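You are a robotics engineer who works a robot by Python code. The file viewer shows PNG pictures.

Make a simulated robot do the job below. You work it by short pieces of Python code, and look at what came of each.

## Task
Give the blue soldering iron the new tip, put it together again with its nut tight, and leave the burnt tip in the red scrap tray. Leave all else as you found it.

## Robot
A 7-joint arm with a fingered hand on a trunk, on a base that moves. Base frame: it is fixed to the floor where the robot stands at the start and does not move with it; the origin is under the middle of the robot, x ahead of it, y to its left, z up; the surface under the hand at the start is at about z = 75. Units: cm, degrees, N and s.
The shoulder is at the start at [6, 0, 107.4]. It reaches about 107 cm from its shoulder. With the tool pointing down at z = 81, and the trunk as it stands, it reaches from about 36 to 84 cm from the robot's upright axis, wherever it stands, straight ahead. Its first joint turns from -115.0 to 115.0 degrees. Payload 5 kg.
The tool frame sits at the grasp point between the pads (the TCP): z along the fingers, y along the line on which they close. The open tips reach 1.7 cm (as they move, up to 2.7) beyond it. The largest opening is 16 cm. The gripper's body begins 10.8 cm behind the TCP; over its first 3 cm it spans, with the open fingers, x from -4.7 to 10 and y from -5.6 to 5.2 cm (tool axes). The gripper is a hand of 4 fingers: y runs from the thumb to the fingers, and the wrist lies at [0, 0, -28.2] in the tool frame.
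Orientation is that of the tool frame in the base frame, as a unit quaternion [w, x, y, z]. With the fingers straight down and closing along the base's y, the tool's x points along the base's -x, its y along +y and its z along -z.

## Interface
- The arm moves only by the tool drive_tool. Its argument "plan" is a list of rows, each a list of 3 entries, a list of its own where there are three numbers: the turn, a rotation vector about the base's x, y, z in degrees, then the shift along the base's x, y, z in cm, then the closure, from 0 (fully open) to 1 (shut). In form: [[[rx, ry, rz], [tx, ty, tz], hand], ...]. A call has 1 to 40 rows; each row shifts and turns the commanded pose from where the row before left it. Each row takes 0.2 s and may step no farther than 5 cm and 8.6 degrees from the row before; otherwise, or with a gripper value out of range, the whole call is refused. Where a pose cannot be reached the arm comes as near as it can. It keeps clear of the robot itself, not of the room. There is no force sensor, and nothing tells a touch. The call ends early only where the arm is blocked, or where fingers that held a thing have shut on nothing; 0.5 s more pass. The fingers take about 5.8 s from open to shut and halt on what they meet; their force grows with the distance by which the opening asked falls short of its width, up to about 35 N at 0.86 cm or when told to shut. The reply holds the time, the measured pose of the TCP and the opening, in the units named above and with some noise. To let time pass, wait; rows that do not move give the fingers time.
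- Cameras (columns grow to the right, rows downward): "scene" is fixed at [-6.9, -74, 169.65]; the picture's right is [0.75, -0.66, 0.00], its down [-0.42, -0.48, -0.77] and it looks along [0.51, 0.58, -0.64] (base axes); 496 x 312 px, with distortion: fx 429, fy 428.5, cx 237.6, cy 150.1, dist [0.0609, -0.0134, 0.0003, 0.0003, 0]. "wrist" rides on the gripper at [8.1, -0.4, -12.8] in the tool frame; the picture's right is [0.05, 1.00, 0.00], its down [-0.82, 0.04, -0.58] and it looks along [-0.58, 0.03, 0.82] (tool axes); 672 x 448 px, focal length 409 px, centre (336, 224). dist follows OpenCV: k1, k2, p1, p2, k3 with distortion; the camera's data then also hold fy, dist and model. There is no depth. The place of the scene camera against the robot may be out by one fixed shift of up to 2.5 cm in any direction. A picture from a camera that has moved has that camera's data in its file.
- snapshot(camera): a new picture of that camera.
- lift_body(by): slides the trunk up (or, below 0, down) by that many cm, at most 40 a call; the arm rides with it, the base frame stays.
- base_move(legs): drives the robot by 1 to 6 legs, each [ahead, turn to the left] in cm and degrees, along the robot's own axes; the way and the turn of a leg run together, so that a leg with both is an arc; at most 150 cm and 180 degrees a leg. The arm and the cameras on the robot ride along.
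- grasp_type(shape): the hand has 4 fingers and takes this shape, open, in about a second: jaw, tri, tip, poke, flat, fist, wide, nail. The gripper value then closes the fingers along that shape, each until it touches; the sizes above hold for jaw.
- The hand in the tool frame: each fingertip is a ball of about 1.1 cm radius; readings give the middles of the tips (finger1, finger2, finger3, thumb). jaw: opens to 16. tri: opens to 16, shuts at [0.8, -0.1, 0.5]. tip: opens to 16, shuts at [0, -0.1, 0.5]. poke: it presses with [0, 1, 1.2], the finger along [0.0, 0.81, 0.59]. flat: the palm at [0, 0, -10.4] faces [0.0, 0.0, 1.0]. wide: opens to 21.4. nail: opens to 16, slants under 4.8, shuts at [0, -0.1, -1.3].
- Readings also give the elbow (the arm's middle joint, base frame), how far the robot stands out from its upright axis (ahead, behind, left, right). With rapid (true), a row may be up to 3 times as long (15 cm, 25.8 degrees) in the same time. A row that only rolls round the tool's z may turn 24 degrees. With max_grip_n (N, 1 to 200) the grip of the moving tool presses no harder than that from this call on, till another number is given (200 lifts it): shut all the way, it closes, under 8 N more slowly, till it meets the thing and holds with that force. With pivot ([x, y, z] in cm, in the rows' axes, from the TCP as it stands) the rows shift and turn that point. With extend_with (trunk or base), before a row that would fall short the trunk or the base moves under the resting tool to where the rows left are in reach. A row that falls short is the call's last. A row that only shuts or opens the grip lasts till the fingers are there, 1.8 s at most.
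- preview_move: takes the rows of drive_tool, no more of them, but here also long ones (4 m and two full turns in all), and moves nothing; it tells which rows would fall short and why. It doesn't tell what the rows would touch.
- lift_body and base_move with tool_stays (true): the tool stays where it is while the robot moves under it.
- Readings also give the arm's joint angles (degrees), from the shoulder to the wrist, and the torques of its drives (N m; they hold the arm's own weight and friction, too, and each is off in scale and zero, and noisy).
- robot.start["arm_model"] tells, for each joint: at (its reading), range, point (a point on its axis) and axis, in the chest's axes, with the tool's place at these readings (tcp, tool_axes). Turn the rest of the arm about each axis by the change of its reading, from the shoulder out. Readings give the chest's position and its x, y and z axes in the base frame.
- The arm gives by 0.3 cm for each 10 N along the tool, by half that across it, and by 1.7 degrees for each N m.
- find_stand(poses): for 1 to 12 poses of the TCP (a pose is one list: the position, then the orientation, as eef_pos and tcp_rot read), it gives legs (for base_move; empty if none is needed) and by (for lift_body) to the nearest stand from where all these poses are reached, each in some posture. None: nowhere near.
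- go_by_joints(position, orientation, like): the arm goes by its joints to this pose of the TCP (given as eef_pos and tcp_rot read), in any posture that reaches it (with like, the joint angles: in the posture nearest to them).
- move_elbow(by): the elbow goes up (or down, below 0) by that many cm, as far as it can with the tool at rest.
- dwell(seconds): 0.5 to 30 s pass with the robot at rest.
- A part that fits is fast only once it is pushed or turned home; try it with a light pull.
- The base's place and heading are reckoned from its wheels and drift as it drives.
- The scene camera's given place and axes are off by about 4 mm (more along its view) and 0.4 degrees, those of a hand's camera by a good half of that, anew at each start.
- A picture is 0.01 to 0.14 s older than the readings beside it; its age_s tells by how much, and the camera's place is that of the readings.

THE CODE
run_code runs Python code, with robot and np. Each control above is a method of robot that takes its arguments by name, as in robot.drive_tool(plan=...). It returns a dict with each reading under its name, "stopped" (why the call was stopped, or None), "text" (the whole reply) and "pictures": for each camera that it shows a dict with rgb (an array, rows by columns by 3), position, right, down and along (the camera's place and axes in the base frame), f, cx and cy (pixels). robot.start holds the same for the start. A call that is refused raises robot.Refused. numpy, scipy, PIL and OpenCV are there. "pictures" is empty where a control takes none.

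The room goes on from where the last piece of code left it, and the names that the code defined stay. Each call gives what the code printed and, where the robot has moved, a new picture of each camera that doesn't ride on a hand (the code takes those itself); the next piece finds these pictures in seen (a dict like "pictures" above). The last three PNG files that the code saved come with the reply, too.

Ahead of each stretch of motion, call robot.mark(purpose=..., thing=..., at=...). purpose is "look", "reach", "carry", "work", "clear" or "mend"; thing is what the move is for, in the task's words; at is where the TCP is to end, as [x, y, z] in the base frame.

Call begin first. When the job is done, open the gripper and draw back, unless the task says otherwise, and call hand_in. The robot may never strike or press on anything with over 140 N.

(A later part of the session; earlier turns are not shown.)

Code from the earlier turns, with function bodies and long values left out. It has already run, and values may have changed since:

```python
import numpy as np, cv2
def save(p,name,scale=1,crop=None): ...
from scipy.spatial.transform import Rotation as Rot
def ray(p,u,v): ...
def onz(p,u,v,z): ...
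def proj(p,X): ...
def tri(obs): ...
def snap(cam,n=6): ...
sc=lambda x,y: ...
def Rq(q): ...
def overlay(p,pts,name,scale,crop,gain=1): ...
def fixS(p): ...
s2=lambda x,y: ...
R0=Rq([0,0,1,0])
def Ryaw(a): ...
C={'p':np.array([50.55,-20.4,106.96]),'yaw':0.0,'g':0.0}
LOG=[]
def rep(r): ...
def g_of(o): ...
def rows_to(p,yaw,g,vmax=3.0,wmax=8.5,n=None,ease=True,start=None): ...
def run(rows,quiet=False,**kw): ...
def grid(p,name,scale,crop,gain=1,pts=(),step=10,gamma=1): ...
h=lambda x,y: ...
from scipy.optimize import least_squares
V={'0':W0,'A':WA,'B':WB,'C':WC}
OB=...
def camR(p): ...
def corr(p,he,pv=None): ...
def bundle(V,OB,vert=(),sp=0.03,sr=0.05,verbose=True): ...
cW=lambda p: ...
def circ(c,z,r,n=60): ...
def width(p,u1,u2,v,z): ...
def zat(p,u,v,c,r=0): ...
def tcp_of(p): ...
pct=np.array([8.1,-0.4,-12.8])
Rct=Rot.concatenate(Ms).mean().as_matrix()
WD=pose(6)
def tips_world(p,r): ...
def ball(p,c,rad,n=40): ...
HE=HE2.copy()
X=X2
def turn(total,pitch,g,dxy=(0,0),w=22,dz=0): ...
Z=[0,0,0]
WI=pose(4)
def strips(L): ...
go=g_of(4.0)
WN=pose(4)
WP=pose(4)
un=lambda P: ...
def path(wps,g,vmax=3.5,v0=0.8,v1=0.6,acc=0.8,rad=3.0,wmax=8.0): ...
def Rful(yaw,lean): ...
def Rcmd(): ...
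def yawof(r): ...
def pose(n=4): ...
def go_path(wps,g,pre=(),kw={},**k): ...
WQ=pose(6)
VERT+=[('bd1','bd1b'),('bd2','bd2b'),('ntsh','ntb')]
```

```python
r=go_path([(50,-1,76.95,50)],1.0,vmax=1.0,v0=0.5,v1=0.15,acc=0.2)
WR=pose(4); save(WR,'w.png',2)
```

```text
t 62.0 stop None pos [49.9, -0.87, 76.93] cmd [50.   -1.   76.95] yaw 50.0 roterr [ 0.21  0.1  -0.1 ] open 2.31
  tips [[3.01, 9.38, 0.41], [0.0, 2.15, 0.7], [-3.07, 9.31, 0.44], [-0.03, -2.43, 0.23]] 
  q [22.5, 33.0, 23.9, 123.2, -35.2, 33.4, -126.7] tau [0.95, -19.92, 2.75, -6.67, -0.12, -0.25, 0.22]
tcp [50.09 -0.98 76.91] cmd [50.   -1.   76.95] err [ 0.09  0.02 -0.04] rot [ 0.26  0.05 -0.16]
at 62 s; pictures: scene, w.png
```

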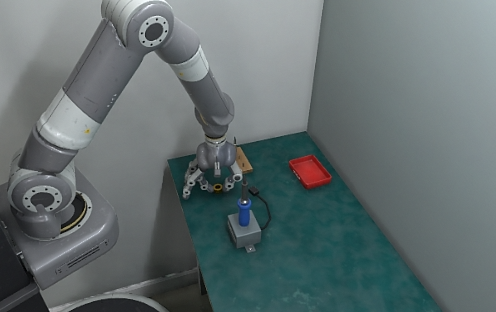

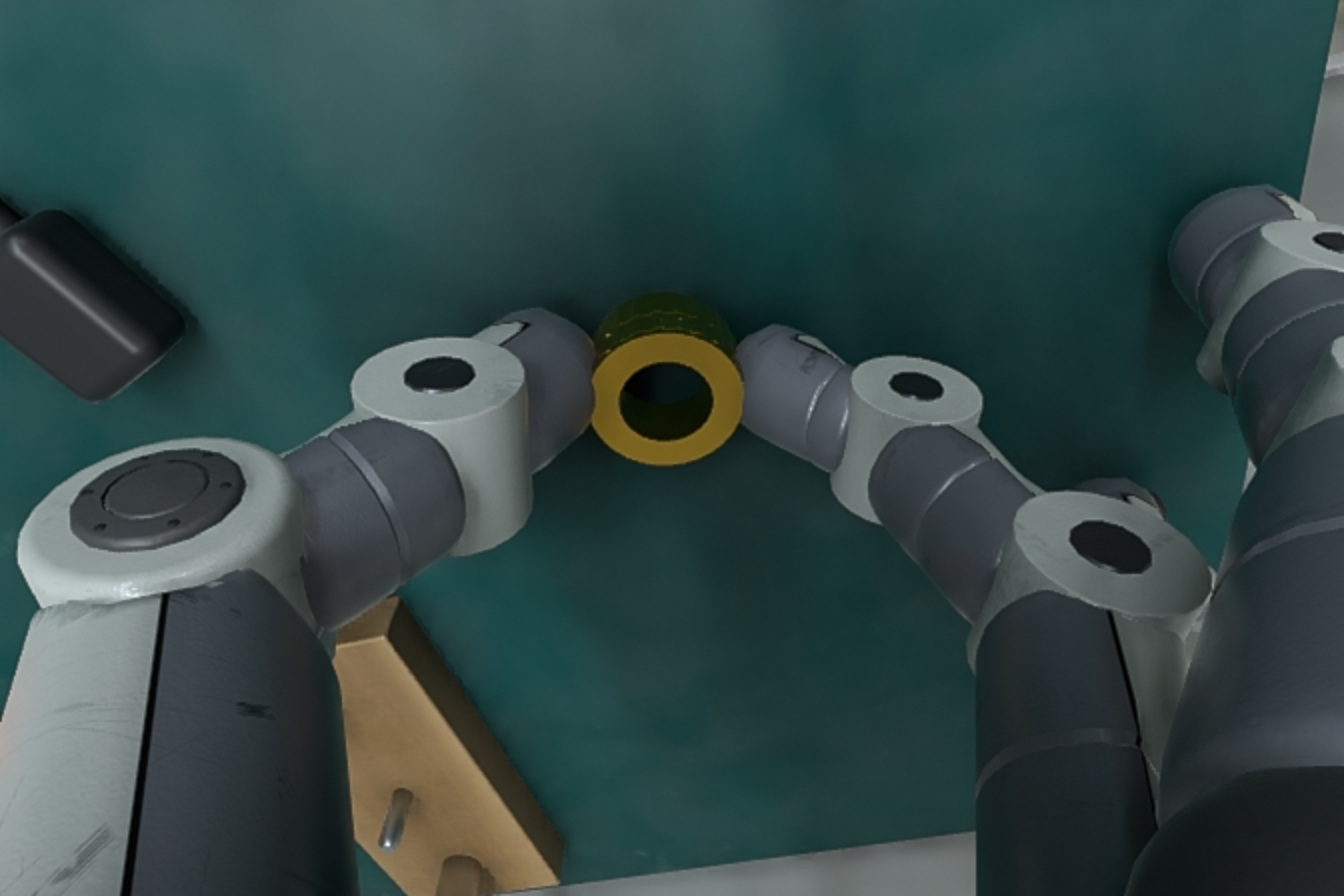

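```python
r=run([[Z,[0,0,-0.15],1.0]]*2)
WR2=pose(4); save(WR2,'w.png',2)
```

```text
t 62.9 stop None pos [49.87, -0.91, 76.89] cmd [50.   -1.   76.65] yaw 50.0 roterr [ 0.31  0.15 -0.1 ] open 2.35
  tips [[2.99, 9.45, 0.42], [-0.04, 2.02, 0.56], [-3.02, 9.35, 0.52], [-0.03, -2.43, 0.23]] 
  q [22.5, 33.2, 23.8, 123.2, -35.3, 33.3, -126.7] tau [1.48, -17.83, 2.08, -6.39, -0.15, -0.52, 0.21]
tcp [50.09 -0.85 76.91] cmd [50.   -1.   76.65] err [0.09 0.15 0.26] rot [ 0.23  0.05 -0.13]
at 63 s; pictures: scene, w.png
```

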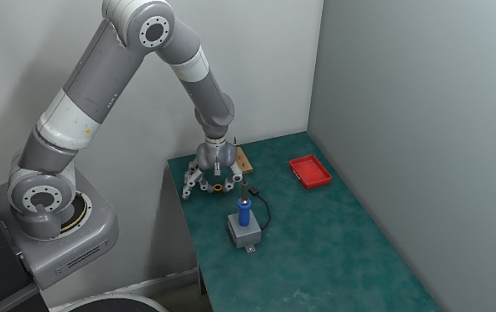

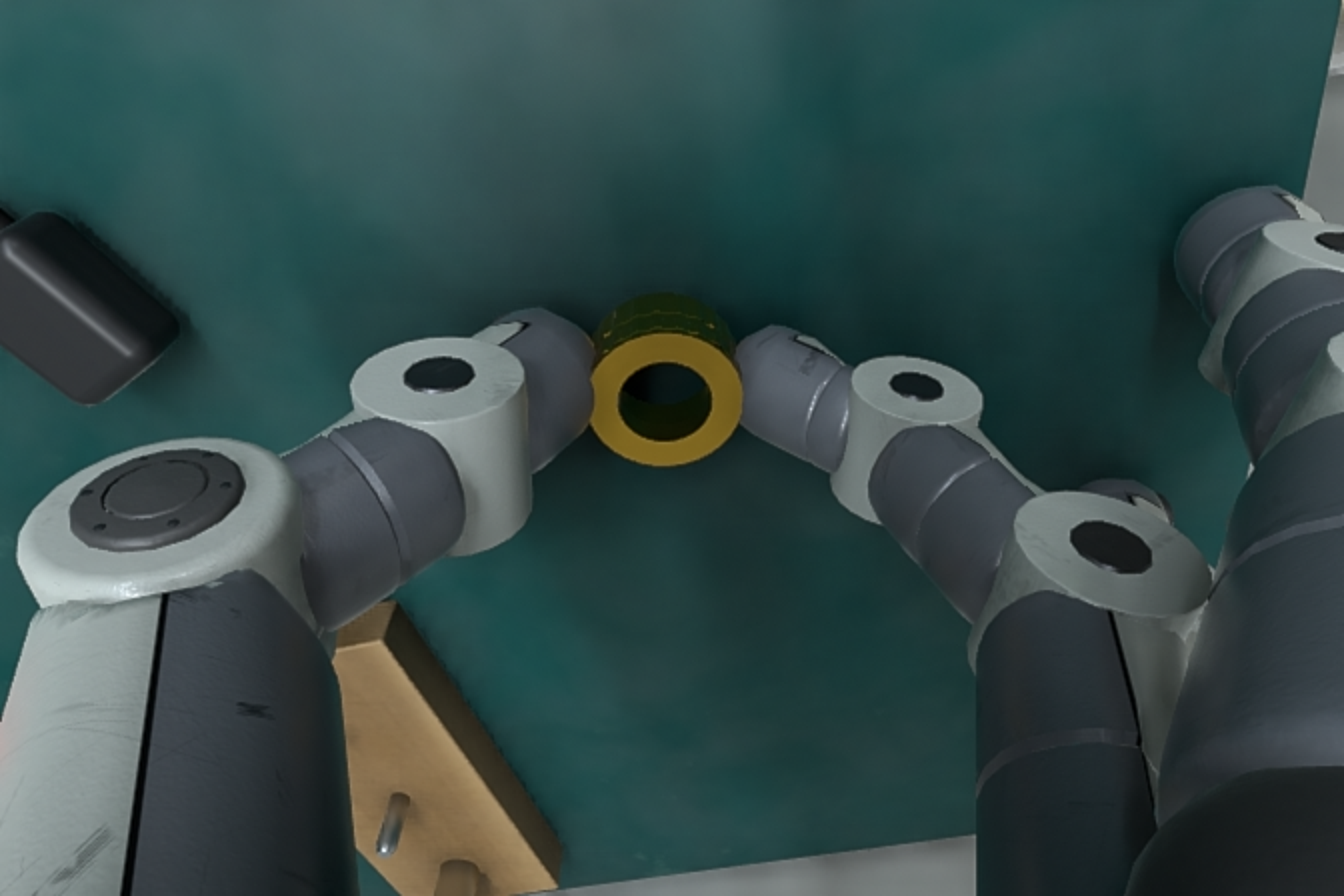

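```python
robot.mark(purpose='clear',thing='nut',at=[50,-1,76.95])
r=run([[Z,[0,0,0.25],go],[Z,Z,go],[Z,Z,go]])
WS=pose(4); WS=pose(4); grid(WS,'w.png',4,(230,110,440,270),1.4)
```

```text
t 64.0 stop None pos [49.88, -0.9, 76.92] cmd [50.  -1.  76.9] yaw 50.0 roterr [ 0.31  0.15 -0.1 ] open 4.39
  tips [[3.01, 11.58, -0.71], [0.07, 3.22, 0.6], [-3.03, 11.22, -0.43], [0.07, -3.36, 0.28]] 
  q [22.4, 33.1, 23.8, 123.2, -35.3, 33.2, -126.5] tau [1.27, -19.12, 2.91, -6.78, -0.06, -0.23, 0.18]
tcp [50.11 -0.85 76.93] cmd [50.  -1.  76.9] err [0.11 0.15 0.03] rot [ 0.18 -0.01 -0.13]
tcp [50.11 -0.85 76.93] cmd [50.  -1.  76.9] err [0.11 0.15 0.03] rot [ 0.18 -0.01 -0.13]
at 64 s; pictures: scene, w.png
```

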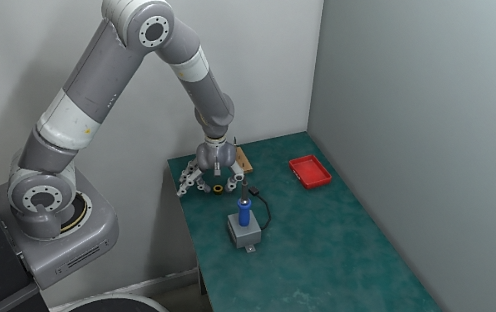

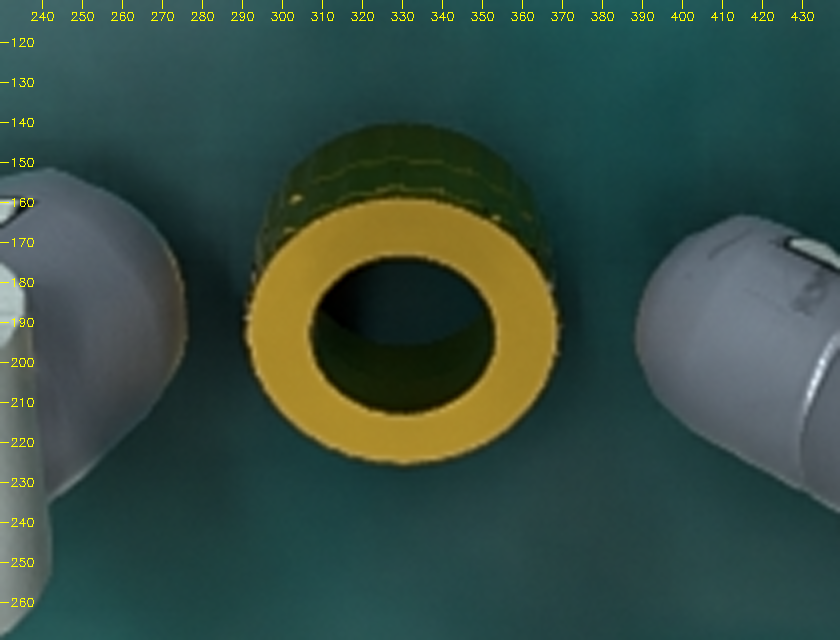

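```python
robot.mark(purpose='reach',thing='sleeve of the soldering iron',at=[44.9,-18.55,93.8])
r=go_path([(50,-1,96,48),(44.82,-18.62,102,35),(44.82,-18.62,93.9,35)],g_of(3.3),rad=[8,2.5],acc=0.5,v1=0.4)
WT=pose(6); tw=tips_world(WT,r)
grid(cW(WT),'w.png',4,(230,70,440,300),1.4,pts=[tw[1],tw[3],(tw[1]+tw[3])/2]+[tcp_of(WT)[0]+[0,0,z] for z in (0.8,3.5,-4)])
```

```text
t 68.1 stop None pos [44.74, -18.54, 94.08] cmd [ 44.82 -18.62  93.9 ] yaw 35.0 roterr [ 0.07  0.14 -0.34] open 3.22
  tips [[3.01, 12.5, -1.46], [0.05, 2.77, 0.66], [-3.0, 12.5, -1.5], [0.07, -2.91, 0.43]] 
  q [46.7, 10.8, 23.0, 120.7, -21.0, 58.0, -160.7] tau [1.18, -13.8, 0.89, -10.14, -0.05, -0.21, 0.25]
tcp [ 44.76 -18.45  93.97] cmd [ 44.82 -18.62  93.9 ] err [-0.06  0.17  0.07] rot [ 0.11  0.17 -0.14]
at 68 s; pictures: scene, w.png
```

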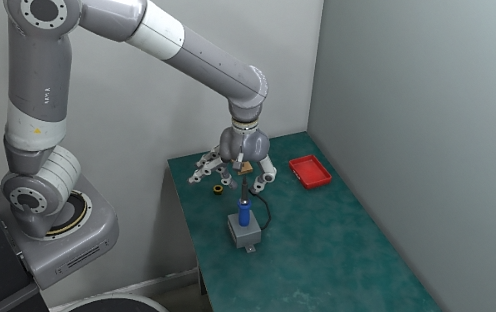

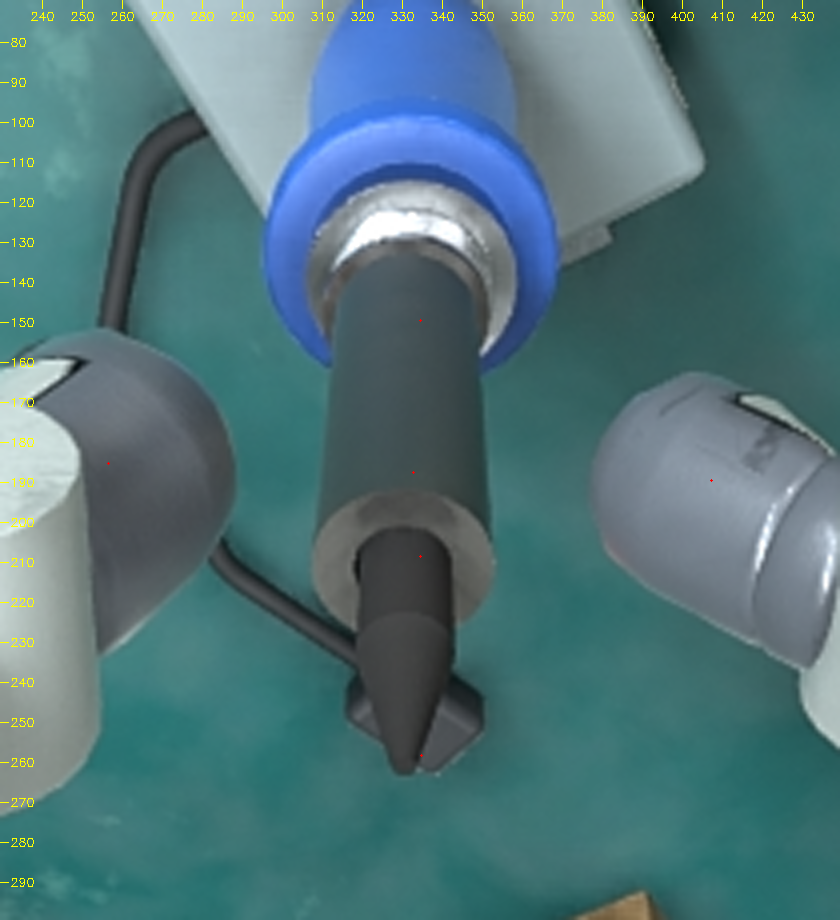

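```python
# fix the calibration from the second fit; express things in the tool frame
def tool_of(pc_):   # corrected camera -> tool pose
    Rm=camR(pc_)@Rot.from_rotvec(HE[3:6],degrees=True).as_matrix().T
    pos=pc_['position']-Rm@HE[:3]; Rt=Rot.from_matrix(Rm@Rct.T); return pos-Rt.apply(pct),Rt
def locate(p,obs,sp=0.15,sr=0.15):
    def res(pv):
        c=corr(p,HE,pv); out=[]
        for Xw,u,v,s in obs: out+=list((proj(c,Xw)-[u,v])/s)
        return np.r_[out,pv[:3]/sp,pv[3:]/sr]
    s=least_squares(res,np.zeros(6)); c=corr(p,HE,s.x)
    P,Rt=tool_of(c); print('  pv',s.x,'res',s.fun[:-6],'tcp',P); return c,P,Rt
AX=X['sl'][:2]
for nm,p,o in [('D',WD,[('tip',339.6,381.3),('sl',338.3,290.5),('bx3',398,164.3)]),('N',WN,[('tip',333.8,361.1),('sl',334.2,278),('bx3',409,143)]),('P',WP,[('tip',331.7,246.8),('bx3',400.5,119)]),('T',WT,[('tip',330.3,260.9),('sl',330.4,211.3),('bx3',406.5,112)])]:
    c,P,Rt=locate(p,[(X[k],u,v,1.5 if k[0]=='b' else .5) for k,u,v in o])
    print(nm,'axis in tool at pinch',Rt.inv().apply(np.r_[AX,P[2]-.5]-P),'cmd',p.get('cmd',{}).get('p'))
# fingertip balls in the tool frame, from their outlines
cT=cW(WT); P,Rt=tool_of(cT)
for u,v,z in [(406.7,190.8,0.64),(252.5,186.5,0.42)]: print(Rt.inv().apply(onz(cT,u,v,P[2]-z)-P))
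```

```text
pv [-0.04  0.03 -0.07 -0.02 -0.    0.  ] res [-0.13 -0.12  0.26  0.16 -0.44 -0.18] tcp [ 45.09 -18.45  89.75]
D axis in tool at pinch [0.11 0.09 0.5 ] cmd None
  pv [-0.1   0.09 -0.02 -0.02 -0.04  0.01] res [ 0.55  0.02 -0.58 -0.06 -0.15  0.19] tcp [ 44.97 -18.43  90.32]
N axis in tool at pinch [ 0.06 -0.03  0.5 ] cmd None
  pv [-0.1   0.12 -0.   -0.   -0.01  0.02] res [ 0.18  0.02 -0.51 -0.06] tcp [ 44.91 -18.41  94.44]
P axis in tool at pinch [ 0.03 -0.09  0.5 ] cmd None
  pv [-0.01 -0.02  0.01 -0.01  0.   -0.01] res [-0.31  0.29  0.45 -0.39 -0.47  0.18] tcp [ 44.74 -18.47  93.98]
T axis in tool at pinch [-0.16 -0.14  0.5 ] cmd [ 44.82 -18.62  93.9 ]
[-0.    2.75  0.65]
[ 0.03 -3.07  0.41]
at 68 s; pictures: none, as the robot has not moved
```

```python
r=run([[Z,[0.17,0.03,-0.1],g_of(2.6)],[Z,Z,1.0],[Z,Z,1.0]],max_grip_n=12)
WU=pose(4); WU=pose(4); grid(WU,'w.png',4,(230,70,440,300),1.4)
```

```text
t 70.0 stop None pos [44.92, -18.46, 93.91] cmd [ 44.99 -18.59  93.8 ] yaw 35.0 roterr [ 0.18  0.18 -0.34] open 1.35
  tips [[3.05, 10.85, -0.15], [0.0, 1.47, 0.61], [-2.97, 10.94, -0.3], [0.04, -1.8, 0.33]] 
  q [46.5, 11.2, 23.0, 120.4, -21.2, 57.9, -160.3] tau [1.61, -14.71, 0.67, -11.01, -0.12, -0.25, 0.16]
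tcp [ 45.08 -18.44  93.92] cmd [ 44.99 -18.59  93.8 ] err [0.09 0.15 0.12] rot [ 0.07  0.22 -0.25]
tcp [ 45.08 -18.44  93.92] cmd [ 44.99 -18.59  93.8 ] err [0.09 0.15 0.12] rot [ 0.07  0.22 -0.25]
at 70 s; pictures: scene, w.png
```

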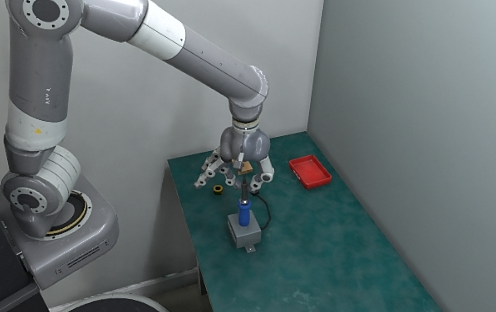

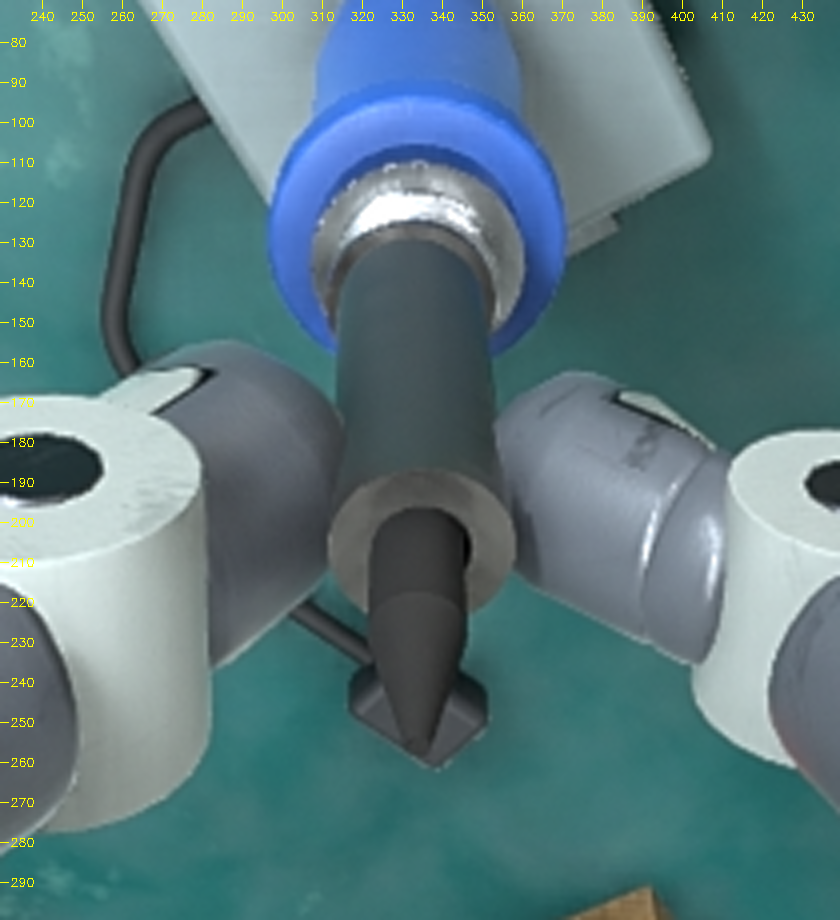

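```python
robot.mark(purpose='carry',thing='sleeve',at=[62.6,1.4,80.7])
r=go_path([(*(C['p']+[-0.03,0,4.2]),35)],1.0,vmax=0.8,v0=0.3,v1=0.5,acc=0.2)
WV=pose(4); grid(WV,'w.png',4,(230,50,440,260),1.4)
```

```text
t 71.9 stop None pos [44.92, -18.57, 97.86] cmd [ 44.96 -18.59  98.  ] yaw 35.0 roterr [ 0.18  0.18 -0.34] open 1.35
  tips [[3.05, 9.89, 0.27], [0.0, 1.47, 0.61], [-2.99, 9.39, 0.5], [0.04, -1.8, 0.33]] 
  q [47.0, 7.6, 23.0, 117.7, -21.3, 65.1, -164.5] tau [1.17, -14.05, 0.72, -11.68, -0.25, -0.21, 0.22]
tcp [ 45.01 -18.5   97.97] cmd [ 44.96 -18.59  98.  ] err [ 0.05  0.09 -0.03] rot [ 0.05  0.11 -0.28]
at 72 s; pictures: scene, w.png
```

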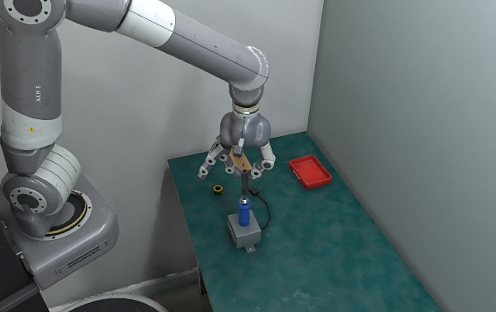

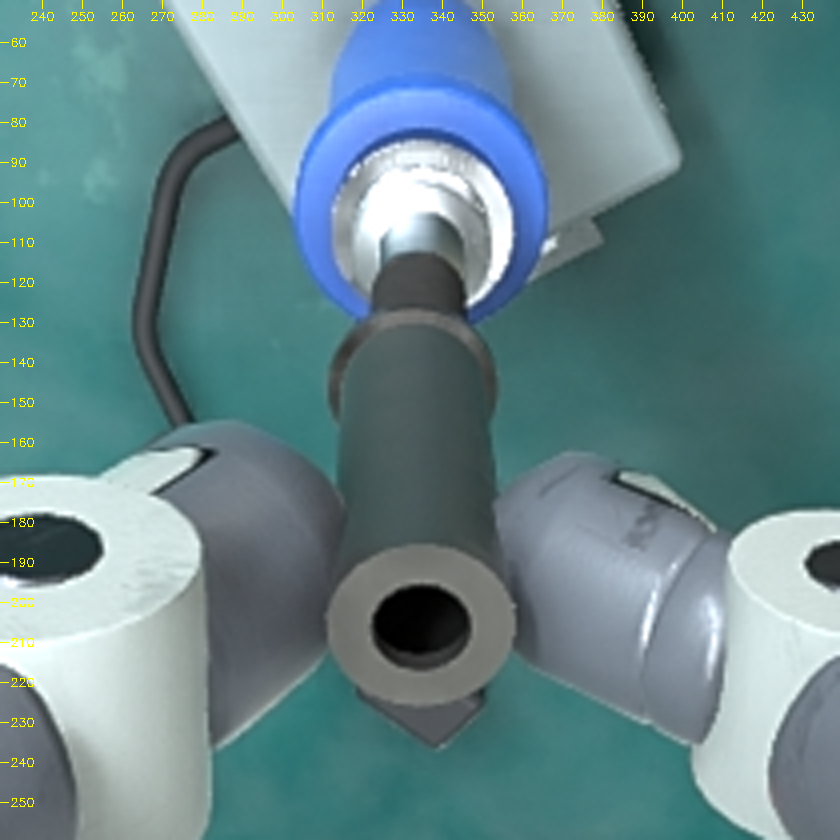

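```python
def in_tool(p,u,v,z):
    c=cW(p); P,Rt=tool_of(c); o,d=ray(c,u,v); o=Rt.inv().apply(o-P); d=Rt.inv().apply(d); return o+d*(z-o[2])/d[2]
print('top',in_tool(WV,334.7,204.9,-0.8),'flange L/R',in_tool(WV,311.8,145.5,4.1),in_tool(WV,353.7,145.5,4.1),'near',in_tool(WV,332.7,126.6,4.25))
r=go_path([(44.96,-18.59,105,33),(62.55,1.3,99,60),(62.55,1.3,83.2,60)],1.0,rad=[2.2,8],acc=0.4,v1=0.4)
WW=pose(6); save(WW,'w.png',2); grid(cW(WW),'w2.png',5,(250,70,420,260),1.3,pts=[X['peg1'],X['peg1b'],X['peg2'],X['peg2b']])
```

```text
top [ 0.15 -0.   -0.8 ] flange L/R [ 0.09 -1.03  4.1 ] [0.19 0.83 4.1 ] near [ 0.96 -0.14  4.25]
t 76.1 stop None pos [62.39, 1.33, 83.34] cmd [62.55  1.3  83.2 ] yaw 60.0 roterr [ 0.04  0.16 -0.51] open 1.35
  tips [[3.05, 9.89, 0.27], [0.0, 1.47, 0.61], [-2.99, 9.39, 0.5], [0.04, -1.8, 0.33]] 
  q [20.8, 39.7, 29.5, 98.8, -39.8, 56.4, -144.7] tau [1.08, -25.05, 4.83, -9.36, -0.06, -0.26, 0.23]
tcp [62.66  1.39 83.2 ] cmd [62.55  1.3  83.2 ] err [0.11 0.09 0.  ] rot [ 0.05  0.17 -0.35]
at 76 s; pictures: scene, w.png, w2.png
```

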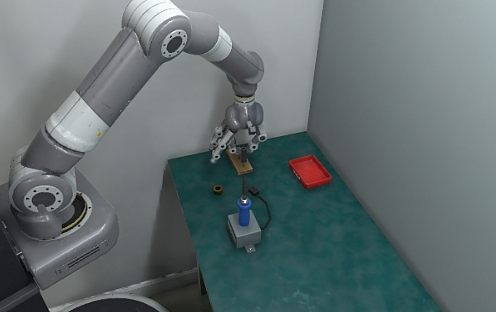

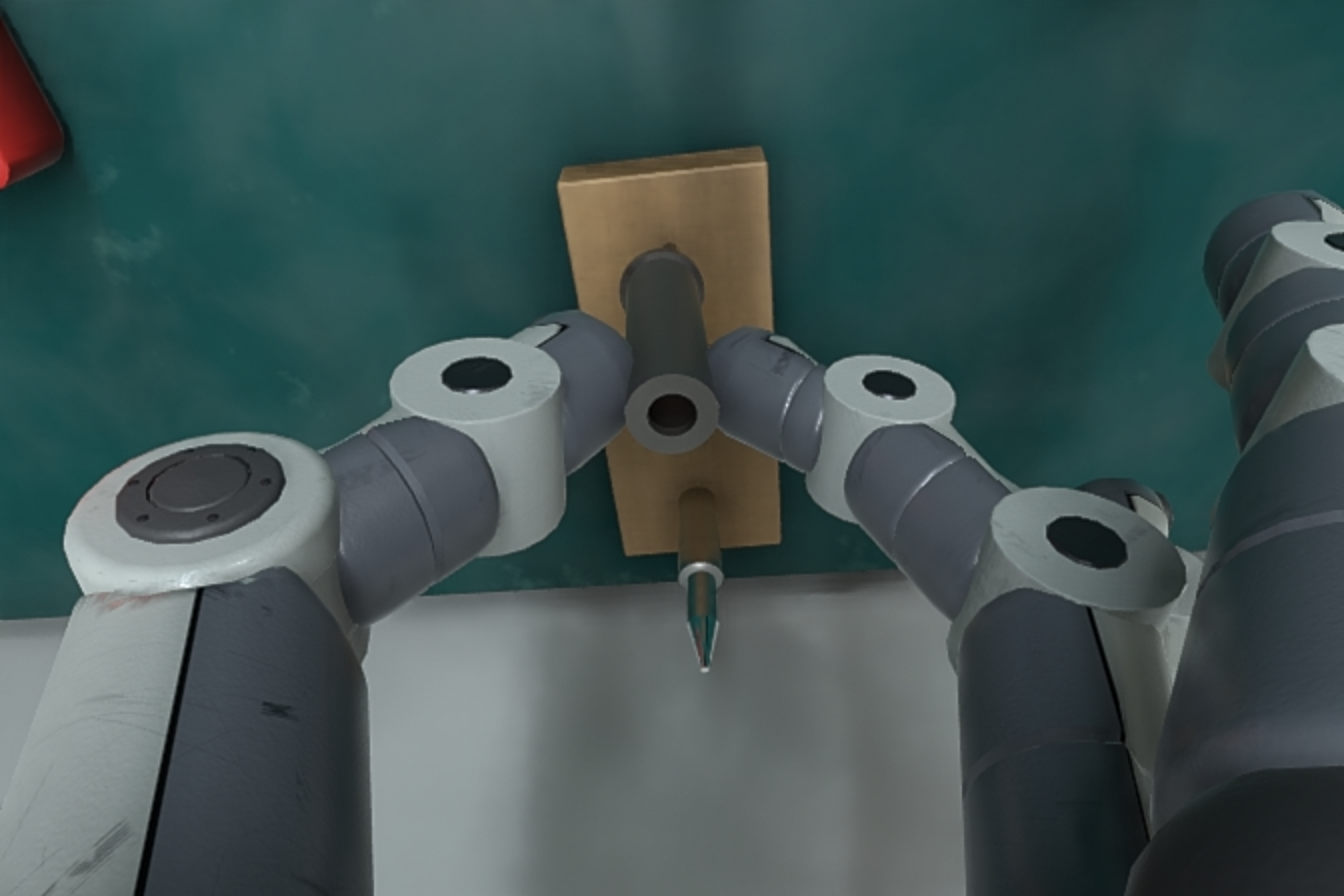

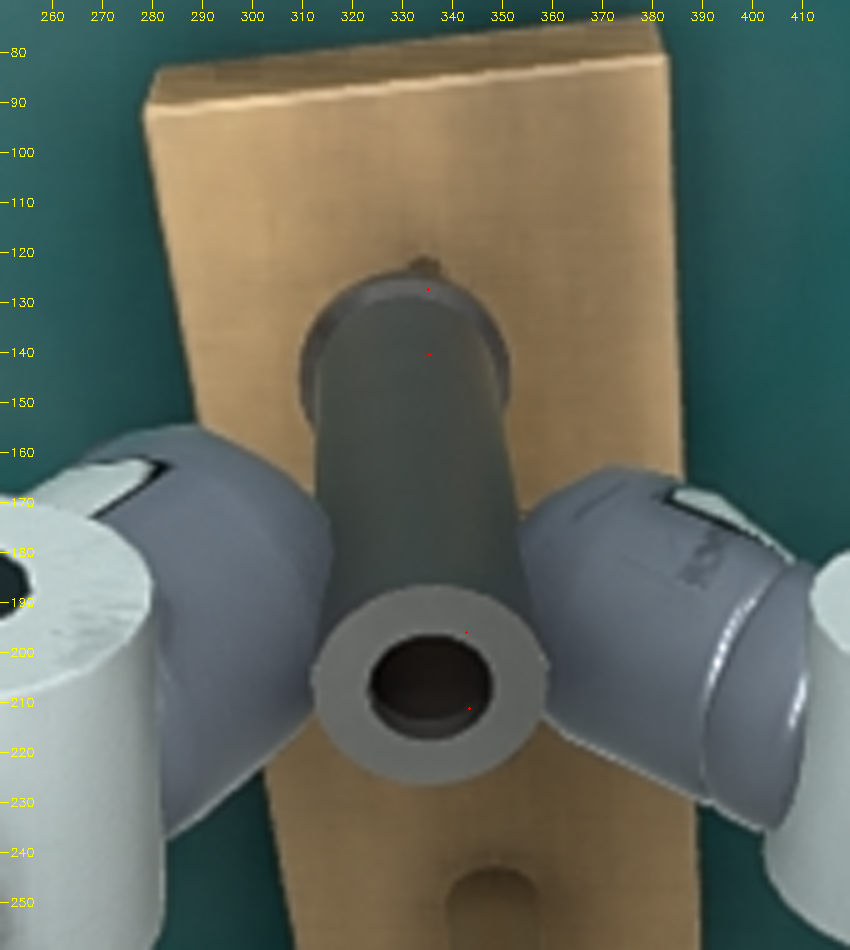

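```python
grid(WW,'w.png',7,(295,230,405,350),1.3)
V['W']=WW; V['T']=WT
OB['tip']+=[('T',330.3,260.9)]
OB['bd1']+=[('W',383.2,81.2)]; OB['bd2']+=[('W',278.2,91.0)]; OB['bd1b']+=[('W',380.6,72.6)]; OB['bd2b']+=[('W',280.5,83.2)]
OB['bd3']+=[('W',390,271.5)]; OB['bd4']+=[('W',311.8,277.5)]; OB['ntsh']+=[('W',350.2,287.7)]; OB['ntb']+=[('W',348.2,250.8)]; OB['peg1b']+=[('W',334.5,125.0)]
OB['nttop']=[('C',241.3,429),('W',352.2,333.8)]; VERT+=[('nttop','ntsh')]
HE2,PV2,X2=bundle(V,OB,VERT,sp=0.1,sr=0.12,verbose=False); print(HE2,HE); print({k:X2[k] for k in X2 if not k.startswith(('bx','scr'))})
cw=corr(WW,HE2,PV2['W']); print(PV2['W'])
print('mouth',in_tool(WW,330.5,143.7,4.1),'top',in_tool(WW,335.7,206.8,-0.8),'peg base',in_tool(WW,334.5,125.0,6.5))
```

```text
[ 0.04  0.21  0.15 -0.11  0.   -0.06  0.28] [ 0.02  0.17  0.12 -0.16  0.   -0.01  0.1 ]
{'tip': array([ 44.98, -18.53,  97.47]), 'sl': array([ 44.98, -18.53,  94.78]), 'nut': array([ 44.99, -18.52,  90.29]), 'peg1': array([62.6 ,  1.34, 78.27]), 'peg2': array([64.1 ,  5.08, 78.22]), 'peg1b': array([62.6 ,  1.33, 76.71]), 'peg2b': array([64.1 ,  5.08, 76.69]), 'bd1': array([59.61,  0.46, 76.61]), 'bd2': array([64.21, -1.38, 76.64]), 'bd3': array([63.96, 11.56, 76.65]), 'bd4': array([68.61,  9.74, 76.65]), 'bd1b': array([59.61,  0.45, 75.37]), 'bd2b': array([64.21, -1.38, 75.39]), 'ntsh': array([65.52,  8.76, 79.95]), 'ntb': array([65.52,  8.77, 76.75]), 'nttop': array([65.52,  8.76, 83.03])}
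[ 0.01 -0.02  0.02  0.02 -0.    0.04]
mouth [ 0.22 -0.2   4.1 ] top [ 0.08  0.03 -0.8 ] peg base [ 0.14 -0.03  6.5 ]
at 76 s; pictures: w.png
```

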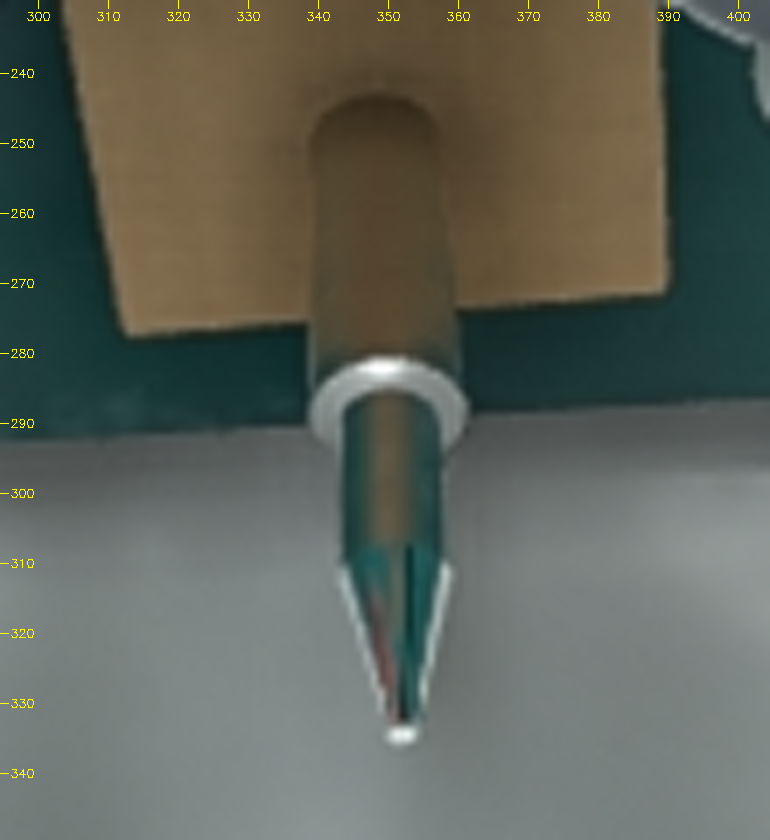

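```python
r=go_path([(62.49,1.39,82.4,60),(62.49,1.39,80.6,60)],1.0,vmax=0.7,v0=0.4,v1=0.15,acc=0.15,rad=0.4)
WX=pose(4); grid(cW(WX),'w2.png',5,(250,70,420,260),1.3)
```

```text
t 77.8 stop None pos [62.54, 1.47, 80.84] cmd [62.49  1.39 80.6 ] yaw 60.0 roterr [ 0.16 -0.04  0.  ] open 1.39
  tips [[3.05, 9.89, 0.27], [-0.03, 1.45, 0.48], [-2.99, 9.39, 0.5], [0.04, -1.8, 0.33]] 
  q [20.1, 41.9, 28.6, 99.1, -40.5, 53.4, -143.1] tau [1.41, -22.73, 4.06, -7.24, -0.03, -0.08, 0.23]
tcp [62.64  1.48 80.76] cmd [62.49  1.39 80.6 ] err [0.15 0.09 0.16] rot [ 0.04 -0.01  0.21]
at 78 s; pictures: scene, w2.png
```

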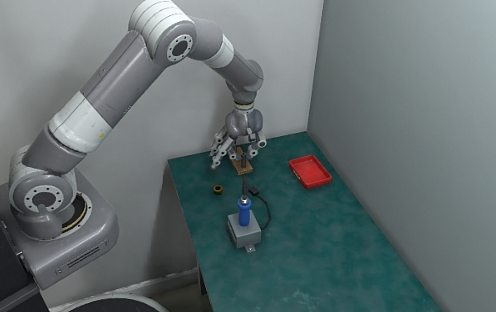

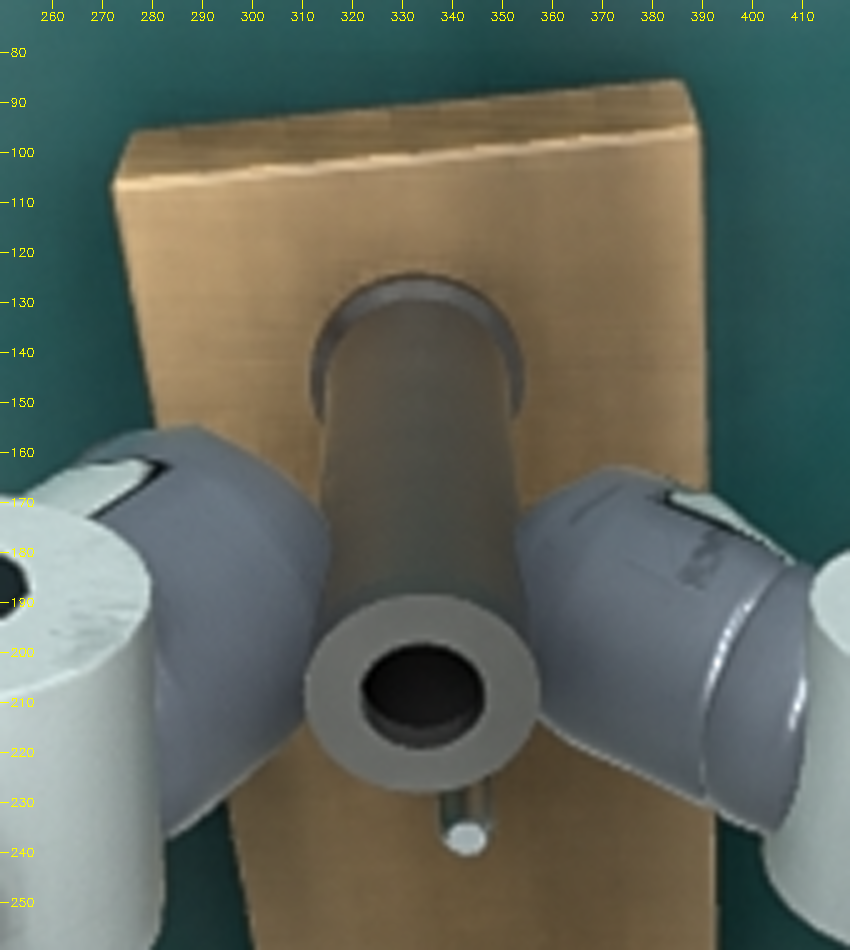

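```python
C['roll']=0.0
def Rful(yaw,lean,roll=0): return Rot.from_euler('z',yaw,degrees=True)*Rot.from_euler('x',roll,degrees=True)*Rot.from_euler('y',-lean,degrees=True)*R0
def Rcmd(): return Rful(C['yaw'],C['lean'],C['roll'])
def cur(): return np.r_[C['p'],C['yaw'],C['lean'],C['roll']]
def path(wps,g,vmax=3.5,v0=0.8,v1=0.6,acc=0.8,rad=3.0,wmax=8.0):
    P=[cur()]+[np.r_[w,cur()[len(w):]].astype(float) for w in wps]
    pts=[P[0]]
    for i in range(1,len(P)-1):
        a,b,c=P[i-1:i+2]; la=np.linalg.norm((b-a)[:3]); lc=np.linalg.norm((c-b)[:3])
        ri=rad[i-1] if hasattr(rad,'__len__') else rad
        s=b+(a-b)*min(ri/la,.5 if i>1 else 1); e=b+(c-b)*min(ri/lc,.5 if i<len(P)-2 else 1)
        pts+=list(np.linspace(pts[-1],s,40)[1:])
        pts+=[(1-t)**2*s+2*t*(1-t)*b+t*t*e for t in np.linspace(0,1,30)[1:]]
    pts+=list(np.linspace(pts[-1],P[-1],40)[1:]); pts=np.array(pts)
    d=np.diff(pts,axis=0); ds=np.maximum(np.linalg.norm(d[:,:3],axis=1),np.linalg.norm(d[:,3:],axis=1)/wmax*vmax)+1e-9
    s=np.r_[0,np.cumsum(ds)]; sm=(s[1:]+s[:-1])/2
    v=np.minimum(vmax,np.minimum(np.sqrt(v0**2+2*acc*sm),np.sqrt(v1**2+2*acc*(s[-1]-sm))))
    t=np.r_[0,np.cumsum(ds/v)]; n=int(np.ceil(t[-1])); tt=np.linspace(0,t[-1],n+1)
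    Q=np.stack([np.interp(tt,t,pts[:,k]) for k in range(6)],1)
    rows=[]
    for a,b in zip(Q[:-1],Q[1:]):
        rv=(Rful(*b[3:])*Rful(*a[3:]).inv()).as_rotvec(degrees=True)
        rows.append([[float(x) for x in rv],[float(x) for x in (b-a)[:3]],float(g)])
    return rows,Q
def go_path(wps,g,pre=(),post=(),kw={},**k):
    rows,Q=path(wps,g,**k); rows=list(pre)+rows+list(post); assert len(rows)<=40,len(rows)
    pv=robot.preview_move(plan=rows)['text']
    if not pv.startswith('every row'): print(pv); raise RuntimeError('not in reach')
    r=robot.drive_tool(plan=rows,**kw)
    C.update(p=Q[-1,:3].copy(),yaw=float(Q[-1,3]),lean=float(Q[-1,4]),roll=float(Q[-1,5]),g=rows[-1][2]); rep(r)
    if r['stopped']: print(r['text'])
    return r
PIN=np.array([0,-0.08,0.5])
def at(x,y,z,yaw,lean=0,roll=0): return np.r_[np.array([x,y,z])-Rful(yaw,lean,roll).apply(PIN),yaw,lean,roll]
SLEEVE_CMD=cur()+[0,0,0.2,0,0,0]
g3=g_of(3.2)
robot.mark(purpose='clear',thing='sleeve',at=[62.5,1.4,80.8])
r=run([[Z,[0,0,0.1],g3],[Z,Z,g3],[Z,Z,g3]])
WY=pose(4); grid(cW(WY),'w2.png',5,(250,70,420,260),1.3)
```

```text
t 78.9 stop None pos [62.56, 1.38, 80.73] cmd [62.49  1.39 80.7 ] yaw 60.0 roterr [0.04 0.16 0.  ] open 3.2
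  tips [[2.99, 11.36, -0.56], [0.05, 2.63, 0.64], [-3.04, 11.24, -0.45], [-0.01, -2.81, 0.44]] 
  q [20.2, 41.9, 28.6, 99.3, -40.5, 53.3, -143.0] tau [1.18, -24.52, 4.64, -9.33, -0.05, -0.14, 0.21]
tcp [62.6   1.49 80.53] cmd [62.49  1.39 80.7 ] err [ 0.11  0.1  -0.17] rot [0.03 0.08 0.04]
at 79 s; pictures: scene, w2.png
```

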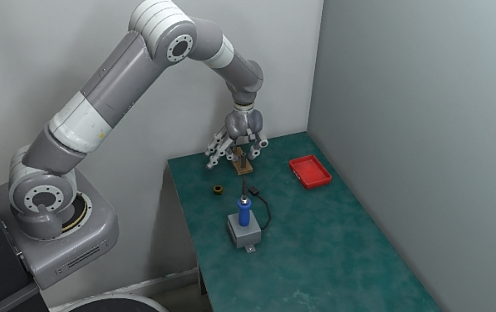

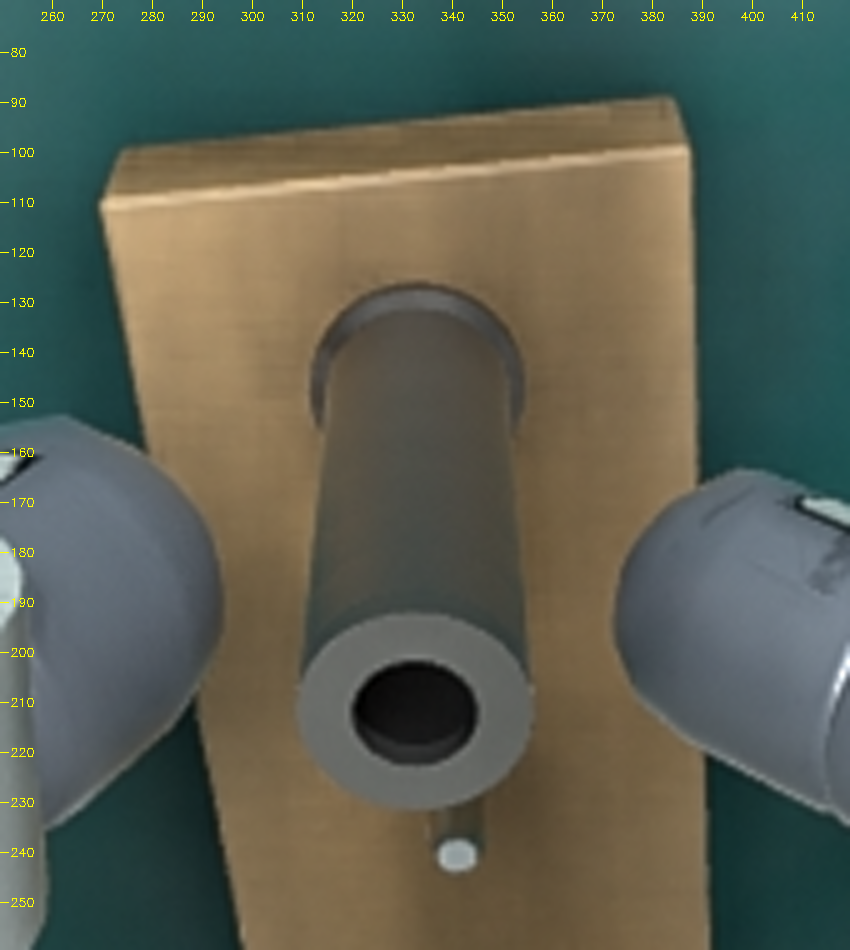

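```python
AXC=np.array([44.92,-18.58])
robot.mark(purpose='reach',thing='burnt tip',at=[float(x) for x in at(*AXC,93.3,35,15,3.5)[:3]])
r=go_path([(62.49,1.39,95,55,4,1),at(*AXC,102,35,15,3.5),at(*AXC,93.3,35,15,3.5)],g_of(2.8),rad=[9,2.5],acc=0.5,v0=0.6,v1=0.4)
WZ=pose(6); grid(cW(WZ),'w2.png',4,(230,50,440,320),1.4,pts=[X['tip'],np.r_[AX,94.35],np.r_[AX,91.1]])
```

```text
t 83.8 stop None pos [44.75, -18.39, 93.65] cmd [ 44.79 -18.61  93.79] yaw 35.0 roterr [-0.05 -0.2  -0.18] open 2.87
  tips [[2.97, 12.49, -1.47], [0.02, 2.43, 0.6], [-3.02, 12.48, -1.52], [-0.04, -2.61, 0.37]] 
  q [96.2, 21.1, 68.8, 124.1, -20.2, 51.8, -162.9] tau [0.78, -9.27, 4.43, -10.06, 0.21, -0.19, 0.26]
tcp [ 44.93 -18.41  93.65] cmd [ 44.79 -18.61  93.79] err [ 0.15  0.2  -0.14] rot [-0.02 -0.16 -0.17]
at 84 s; pictures: scene, w2.png
```

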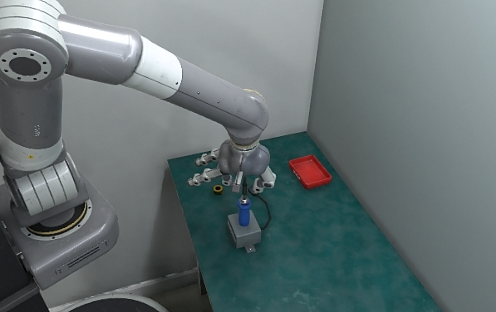

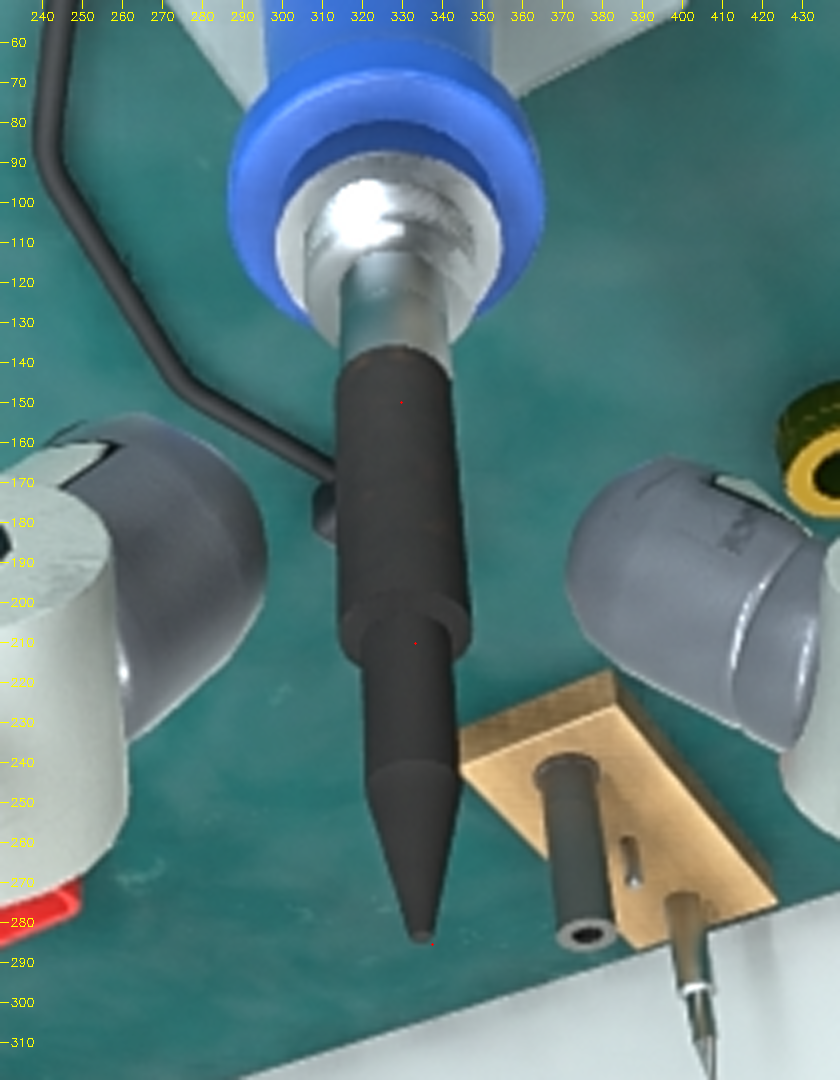

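```python
V['Z']=WZ
OB['tip']+=[('Z',334.8,283.9)]; OB['bd1']+=[('Z',383.6,225.7)]; OB['bd1b']+=[('Z',382.3,217)]; OB['bd3']+=[('Z',423.7,275.3)]; OB['peg2']+=[('Z',388,270.3)]; OB['peg2b']+=[('Z',386.5,259.6)]; OB['ntsh']+=[('Z',403.6,297.3)]
OB['otsh']=[('Z',330.7,207.3),('Z',330.7,207.3)]
del OB['otsh']
HE3,PV3,X3=bundle(V,OB,VERT,sp=0.1,sr=0.12,verbose=False); print(HE3,PV3['Z']); print({k:X3[k] for k in ('tip','sl','nut','bd1b','ntb','ntsh','nttop')})
HE=HE3; X=X3; AX=X['tip'][:2]
cz=corr(WZ,HE,PV3['Z']); P,Rt=tool_of(cz); pin=P+Rt.apply(PIN); print('pinch',pin,'axis',AX)
print('shoulder',zat(cz,330.7,207.3,AX),'base',zat(cz,327.5,136,AX,0.58),'collar top',zat(cz,327.5,112,AX,0.54))
# fingertip check
for u,v,z in [(401,191,0.6),(260.7,187,0.38)]: print(in_tool(WZ,u,v,z))
```

```text
[ 0.04  0.21  0.17 -0.12  0.01 -0.08  0.24] [ 0.01  0.02  0.06 -0.02 -0.03  0.01]
{'tip': array([ 44.98, -18.53,  97.45]), 'sl': array([ 44.98, -18.53,  94.76]), 'nut': array([ 44.99, -18.52,  90.28]), 'bd1b': array([59.6 ,  0.45, 75.38]), 'ntb': array([65.51,  8.76, 76.76]), 'ntsh': array([65.51,  8.75, 79.96]), 'nttop': array([65.51,  8.75, 83.04])}
pinch [ 45.08 -18.37  93.22] axis [ 44.98 -18.53]
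shoulder [ 44.99 -18.54  94.31] base [ 44.53 -18.9   91.06] collar top [ 44.53 -18.83  89.44]
[-0.02  2.55  0.6 ]
[ 0.01 -2.72  0.38]
at 84 s; pictures: none, as the robot has not moved
```

```python
r=run([[Z,[-0.07,-0.14,0.05],g_of(2.2)],[Z,Z,1.0],[Z,Z,1.0]],max_grip_n=14)
Wa=pose(4); Wa=pose(4); grid(Wa,'w.png',4,(230,50,440,320),1.4); TIP_CMD=cur()
robot.mark(purpose='work',thing='burnt tip',at=[float(x) for x in C['p']+[0,0,4]])
r=go_path([C['p']+[0,0,1.5]],1.0,vmax=0.5,v0=0.2,v1=0.4,acc=0.1)
Wb=pose(4); grid(Wb,'w2.png',4,(230,50,440,320),1.4)
```

```text
t 85.9 stop None pos [44.65, -18.64, 93.73] cmd [ 44.72 -18.75  93.84] yaw 35.0 roterr [-0.05 -0.2  -0.18] open 0.69
  tips [[3.01, 10.73, -0.11], [-0.03, 1.31, 0.58], [-3.0, 10.76, -0.21], [0.01, -1.58, 0.48]] 
  q [96.5, 21.1, 68.9, 124.0, -20.2, 52.0, -163.2] tau [1.42, -9.59, 4.72, -10.41, 0.24, -0.28, 0.24]
tcp [ 44.91 -18.67  93.66] cmd [ 44.72 -18.75  93.84] err [ 0.2   0.08 -0.18] rot [-0.13 -0.11 -0.14]
tcp [ 44.91 -18.67  93.66] cmd [ 44.72 -18.75  93.84] err [ 0.2   0.08 -0.18] rot [-0.13 -0.11 -0.14]
t 87.2 stop None pos [44.71, -18.71, 95.28] cmd [ 44.72 -18.75  95.34] yaw 35.0 roterr [ 0.08 -0.15 -0.38] open 0.66
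  tips [[3.02, 9.83, 0.34], [-0.03, 1.31, 0.58], [-3.04, 9.51, 0.51], [0.01, -1.58, 0.48]] 
  q [98.9, 19.5, 71.2, 123.1, -19.0, 54.5, -165.1] tau [1.55, -9.38, 4.25, -11.01, 0.22, -0.27, 0.2]
tcp [ 44.87 -18.71  95.27] cmd [ 44.72 -18.75  95.34] err [ 0.16  0.05 -0.07] rot [-0.09 -0.02 -0.26]
at 87 s; pictures: scene, w.png, w2.png
```

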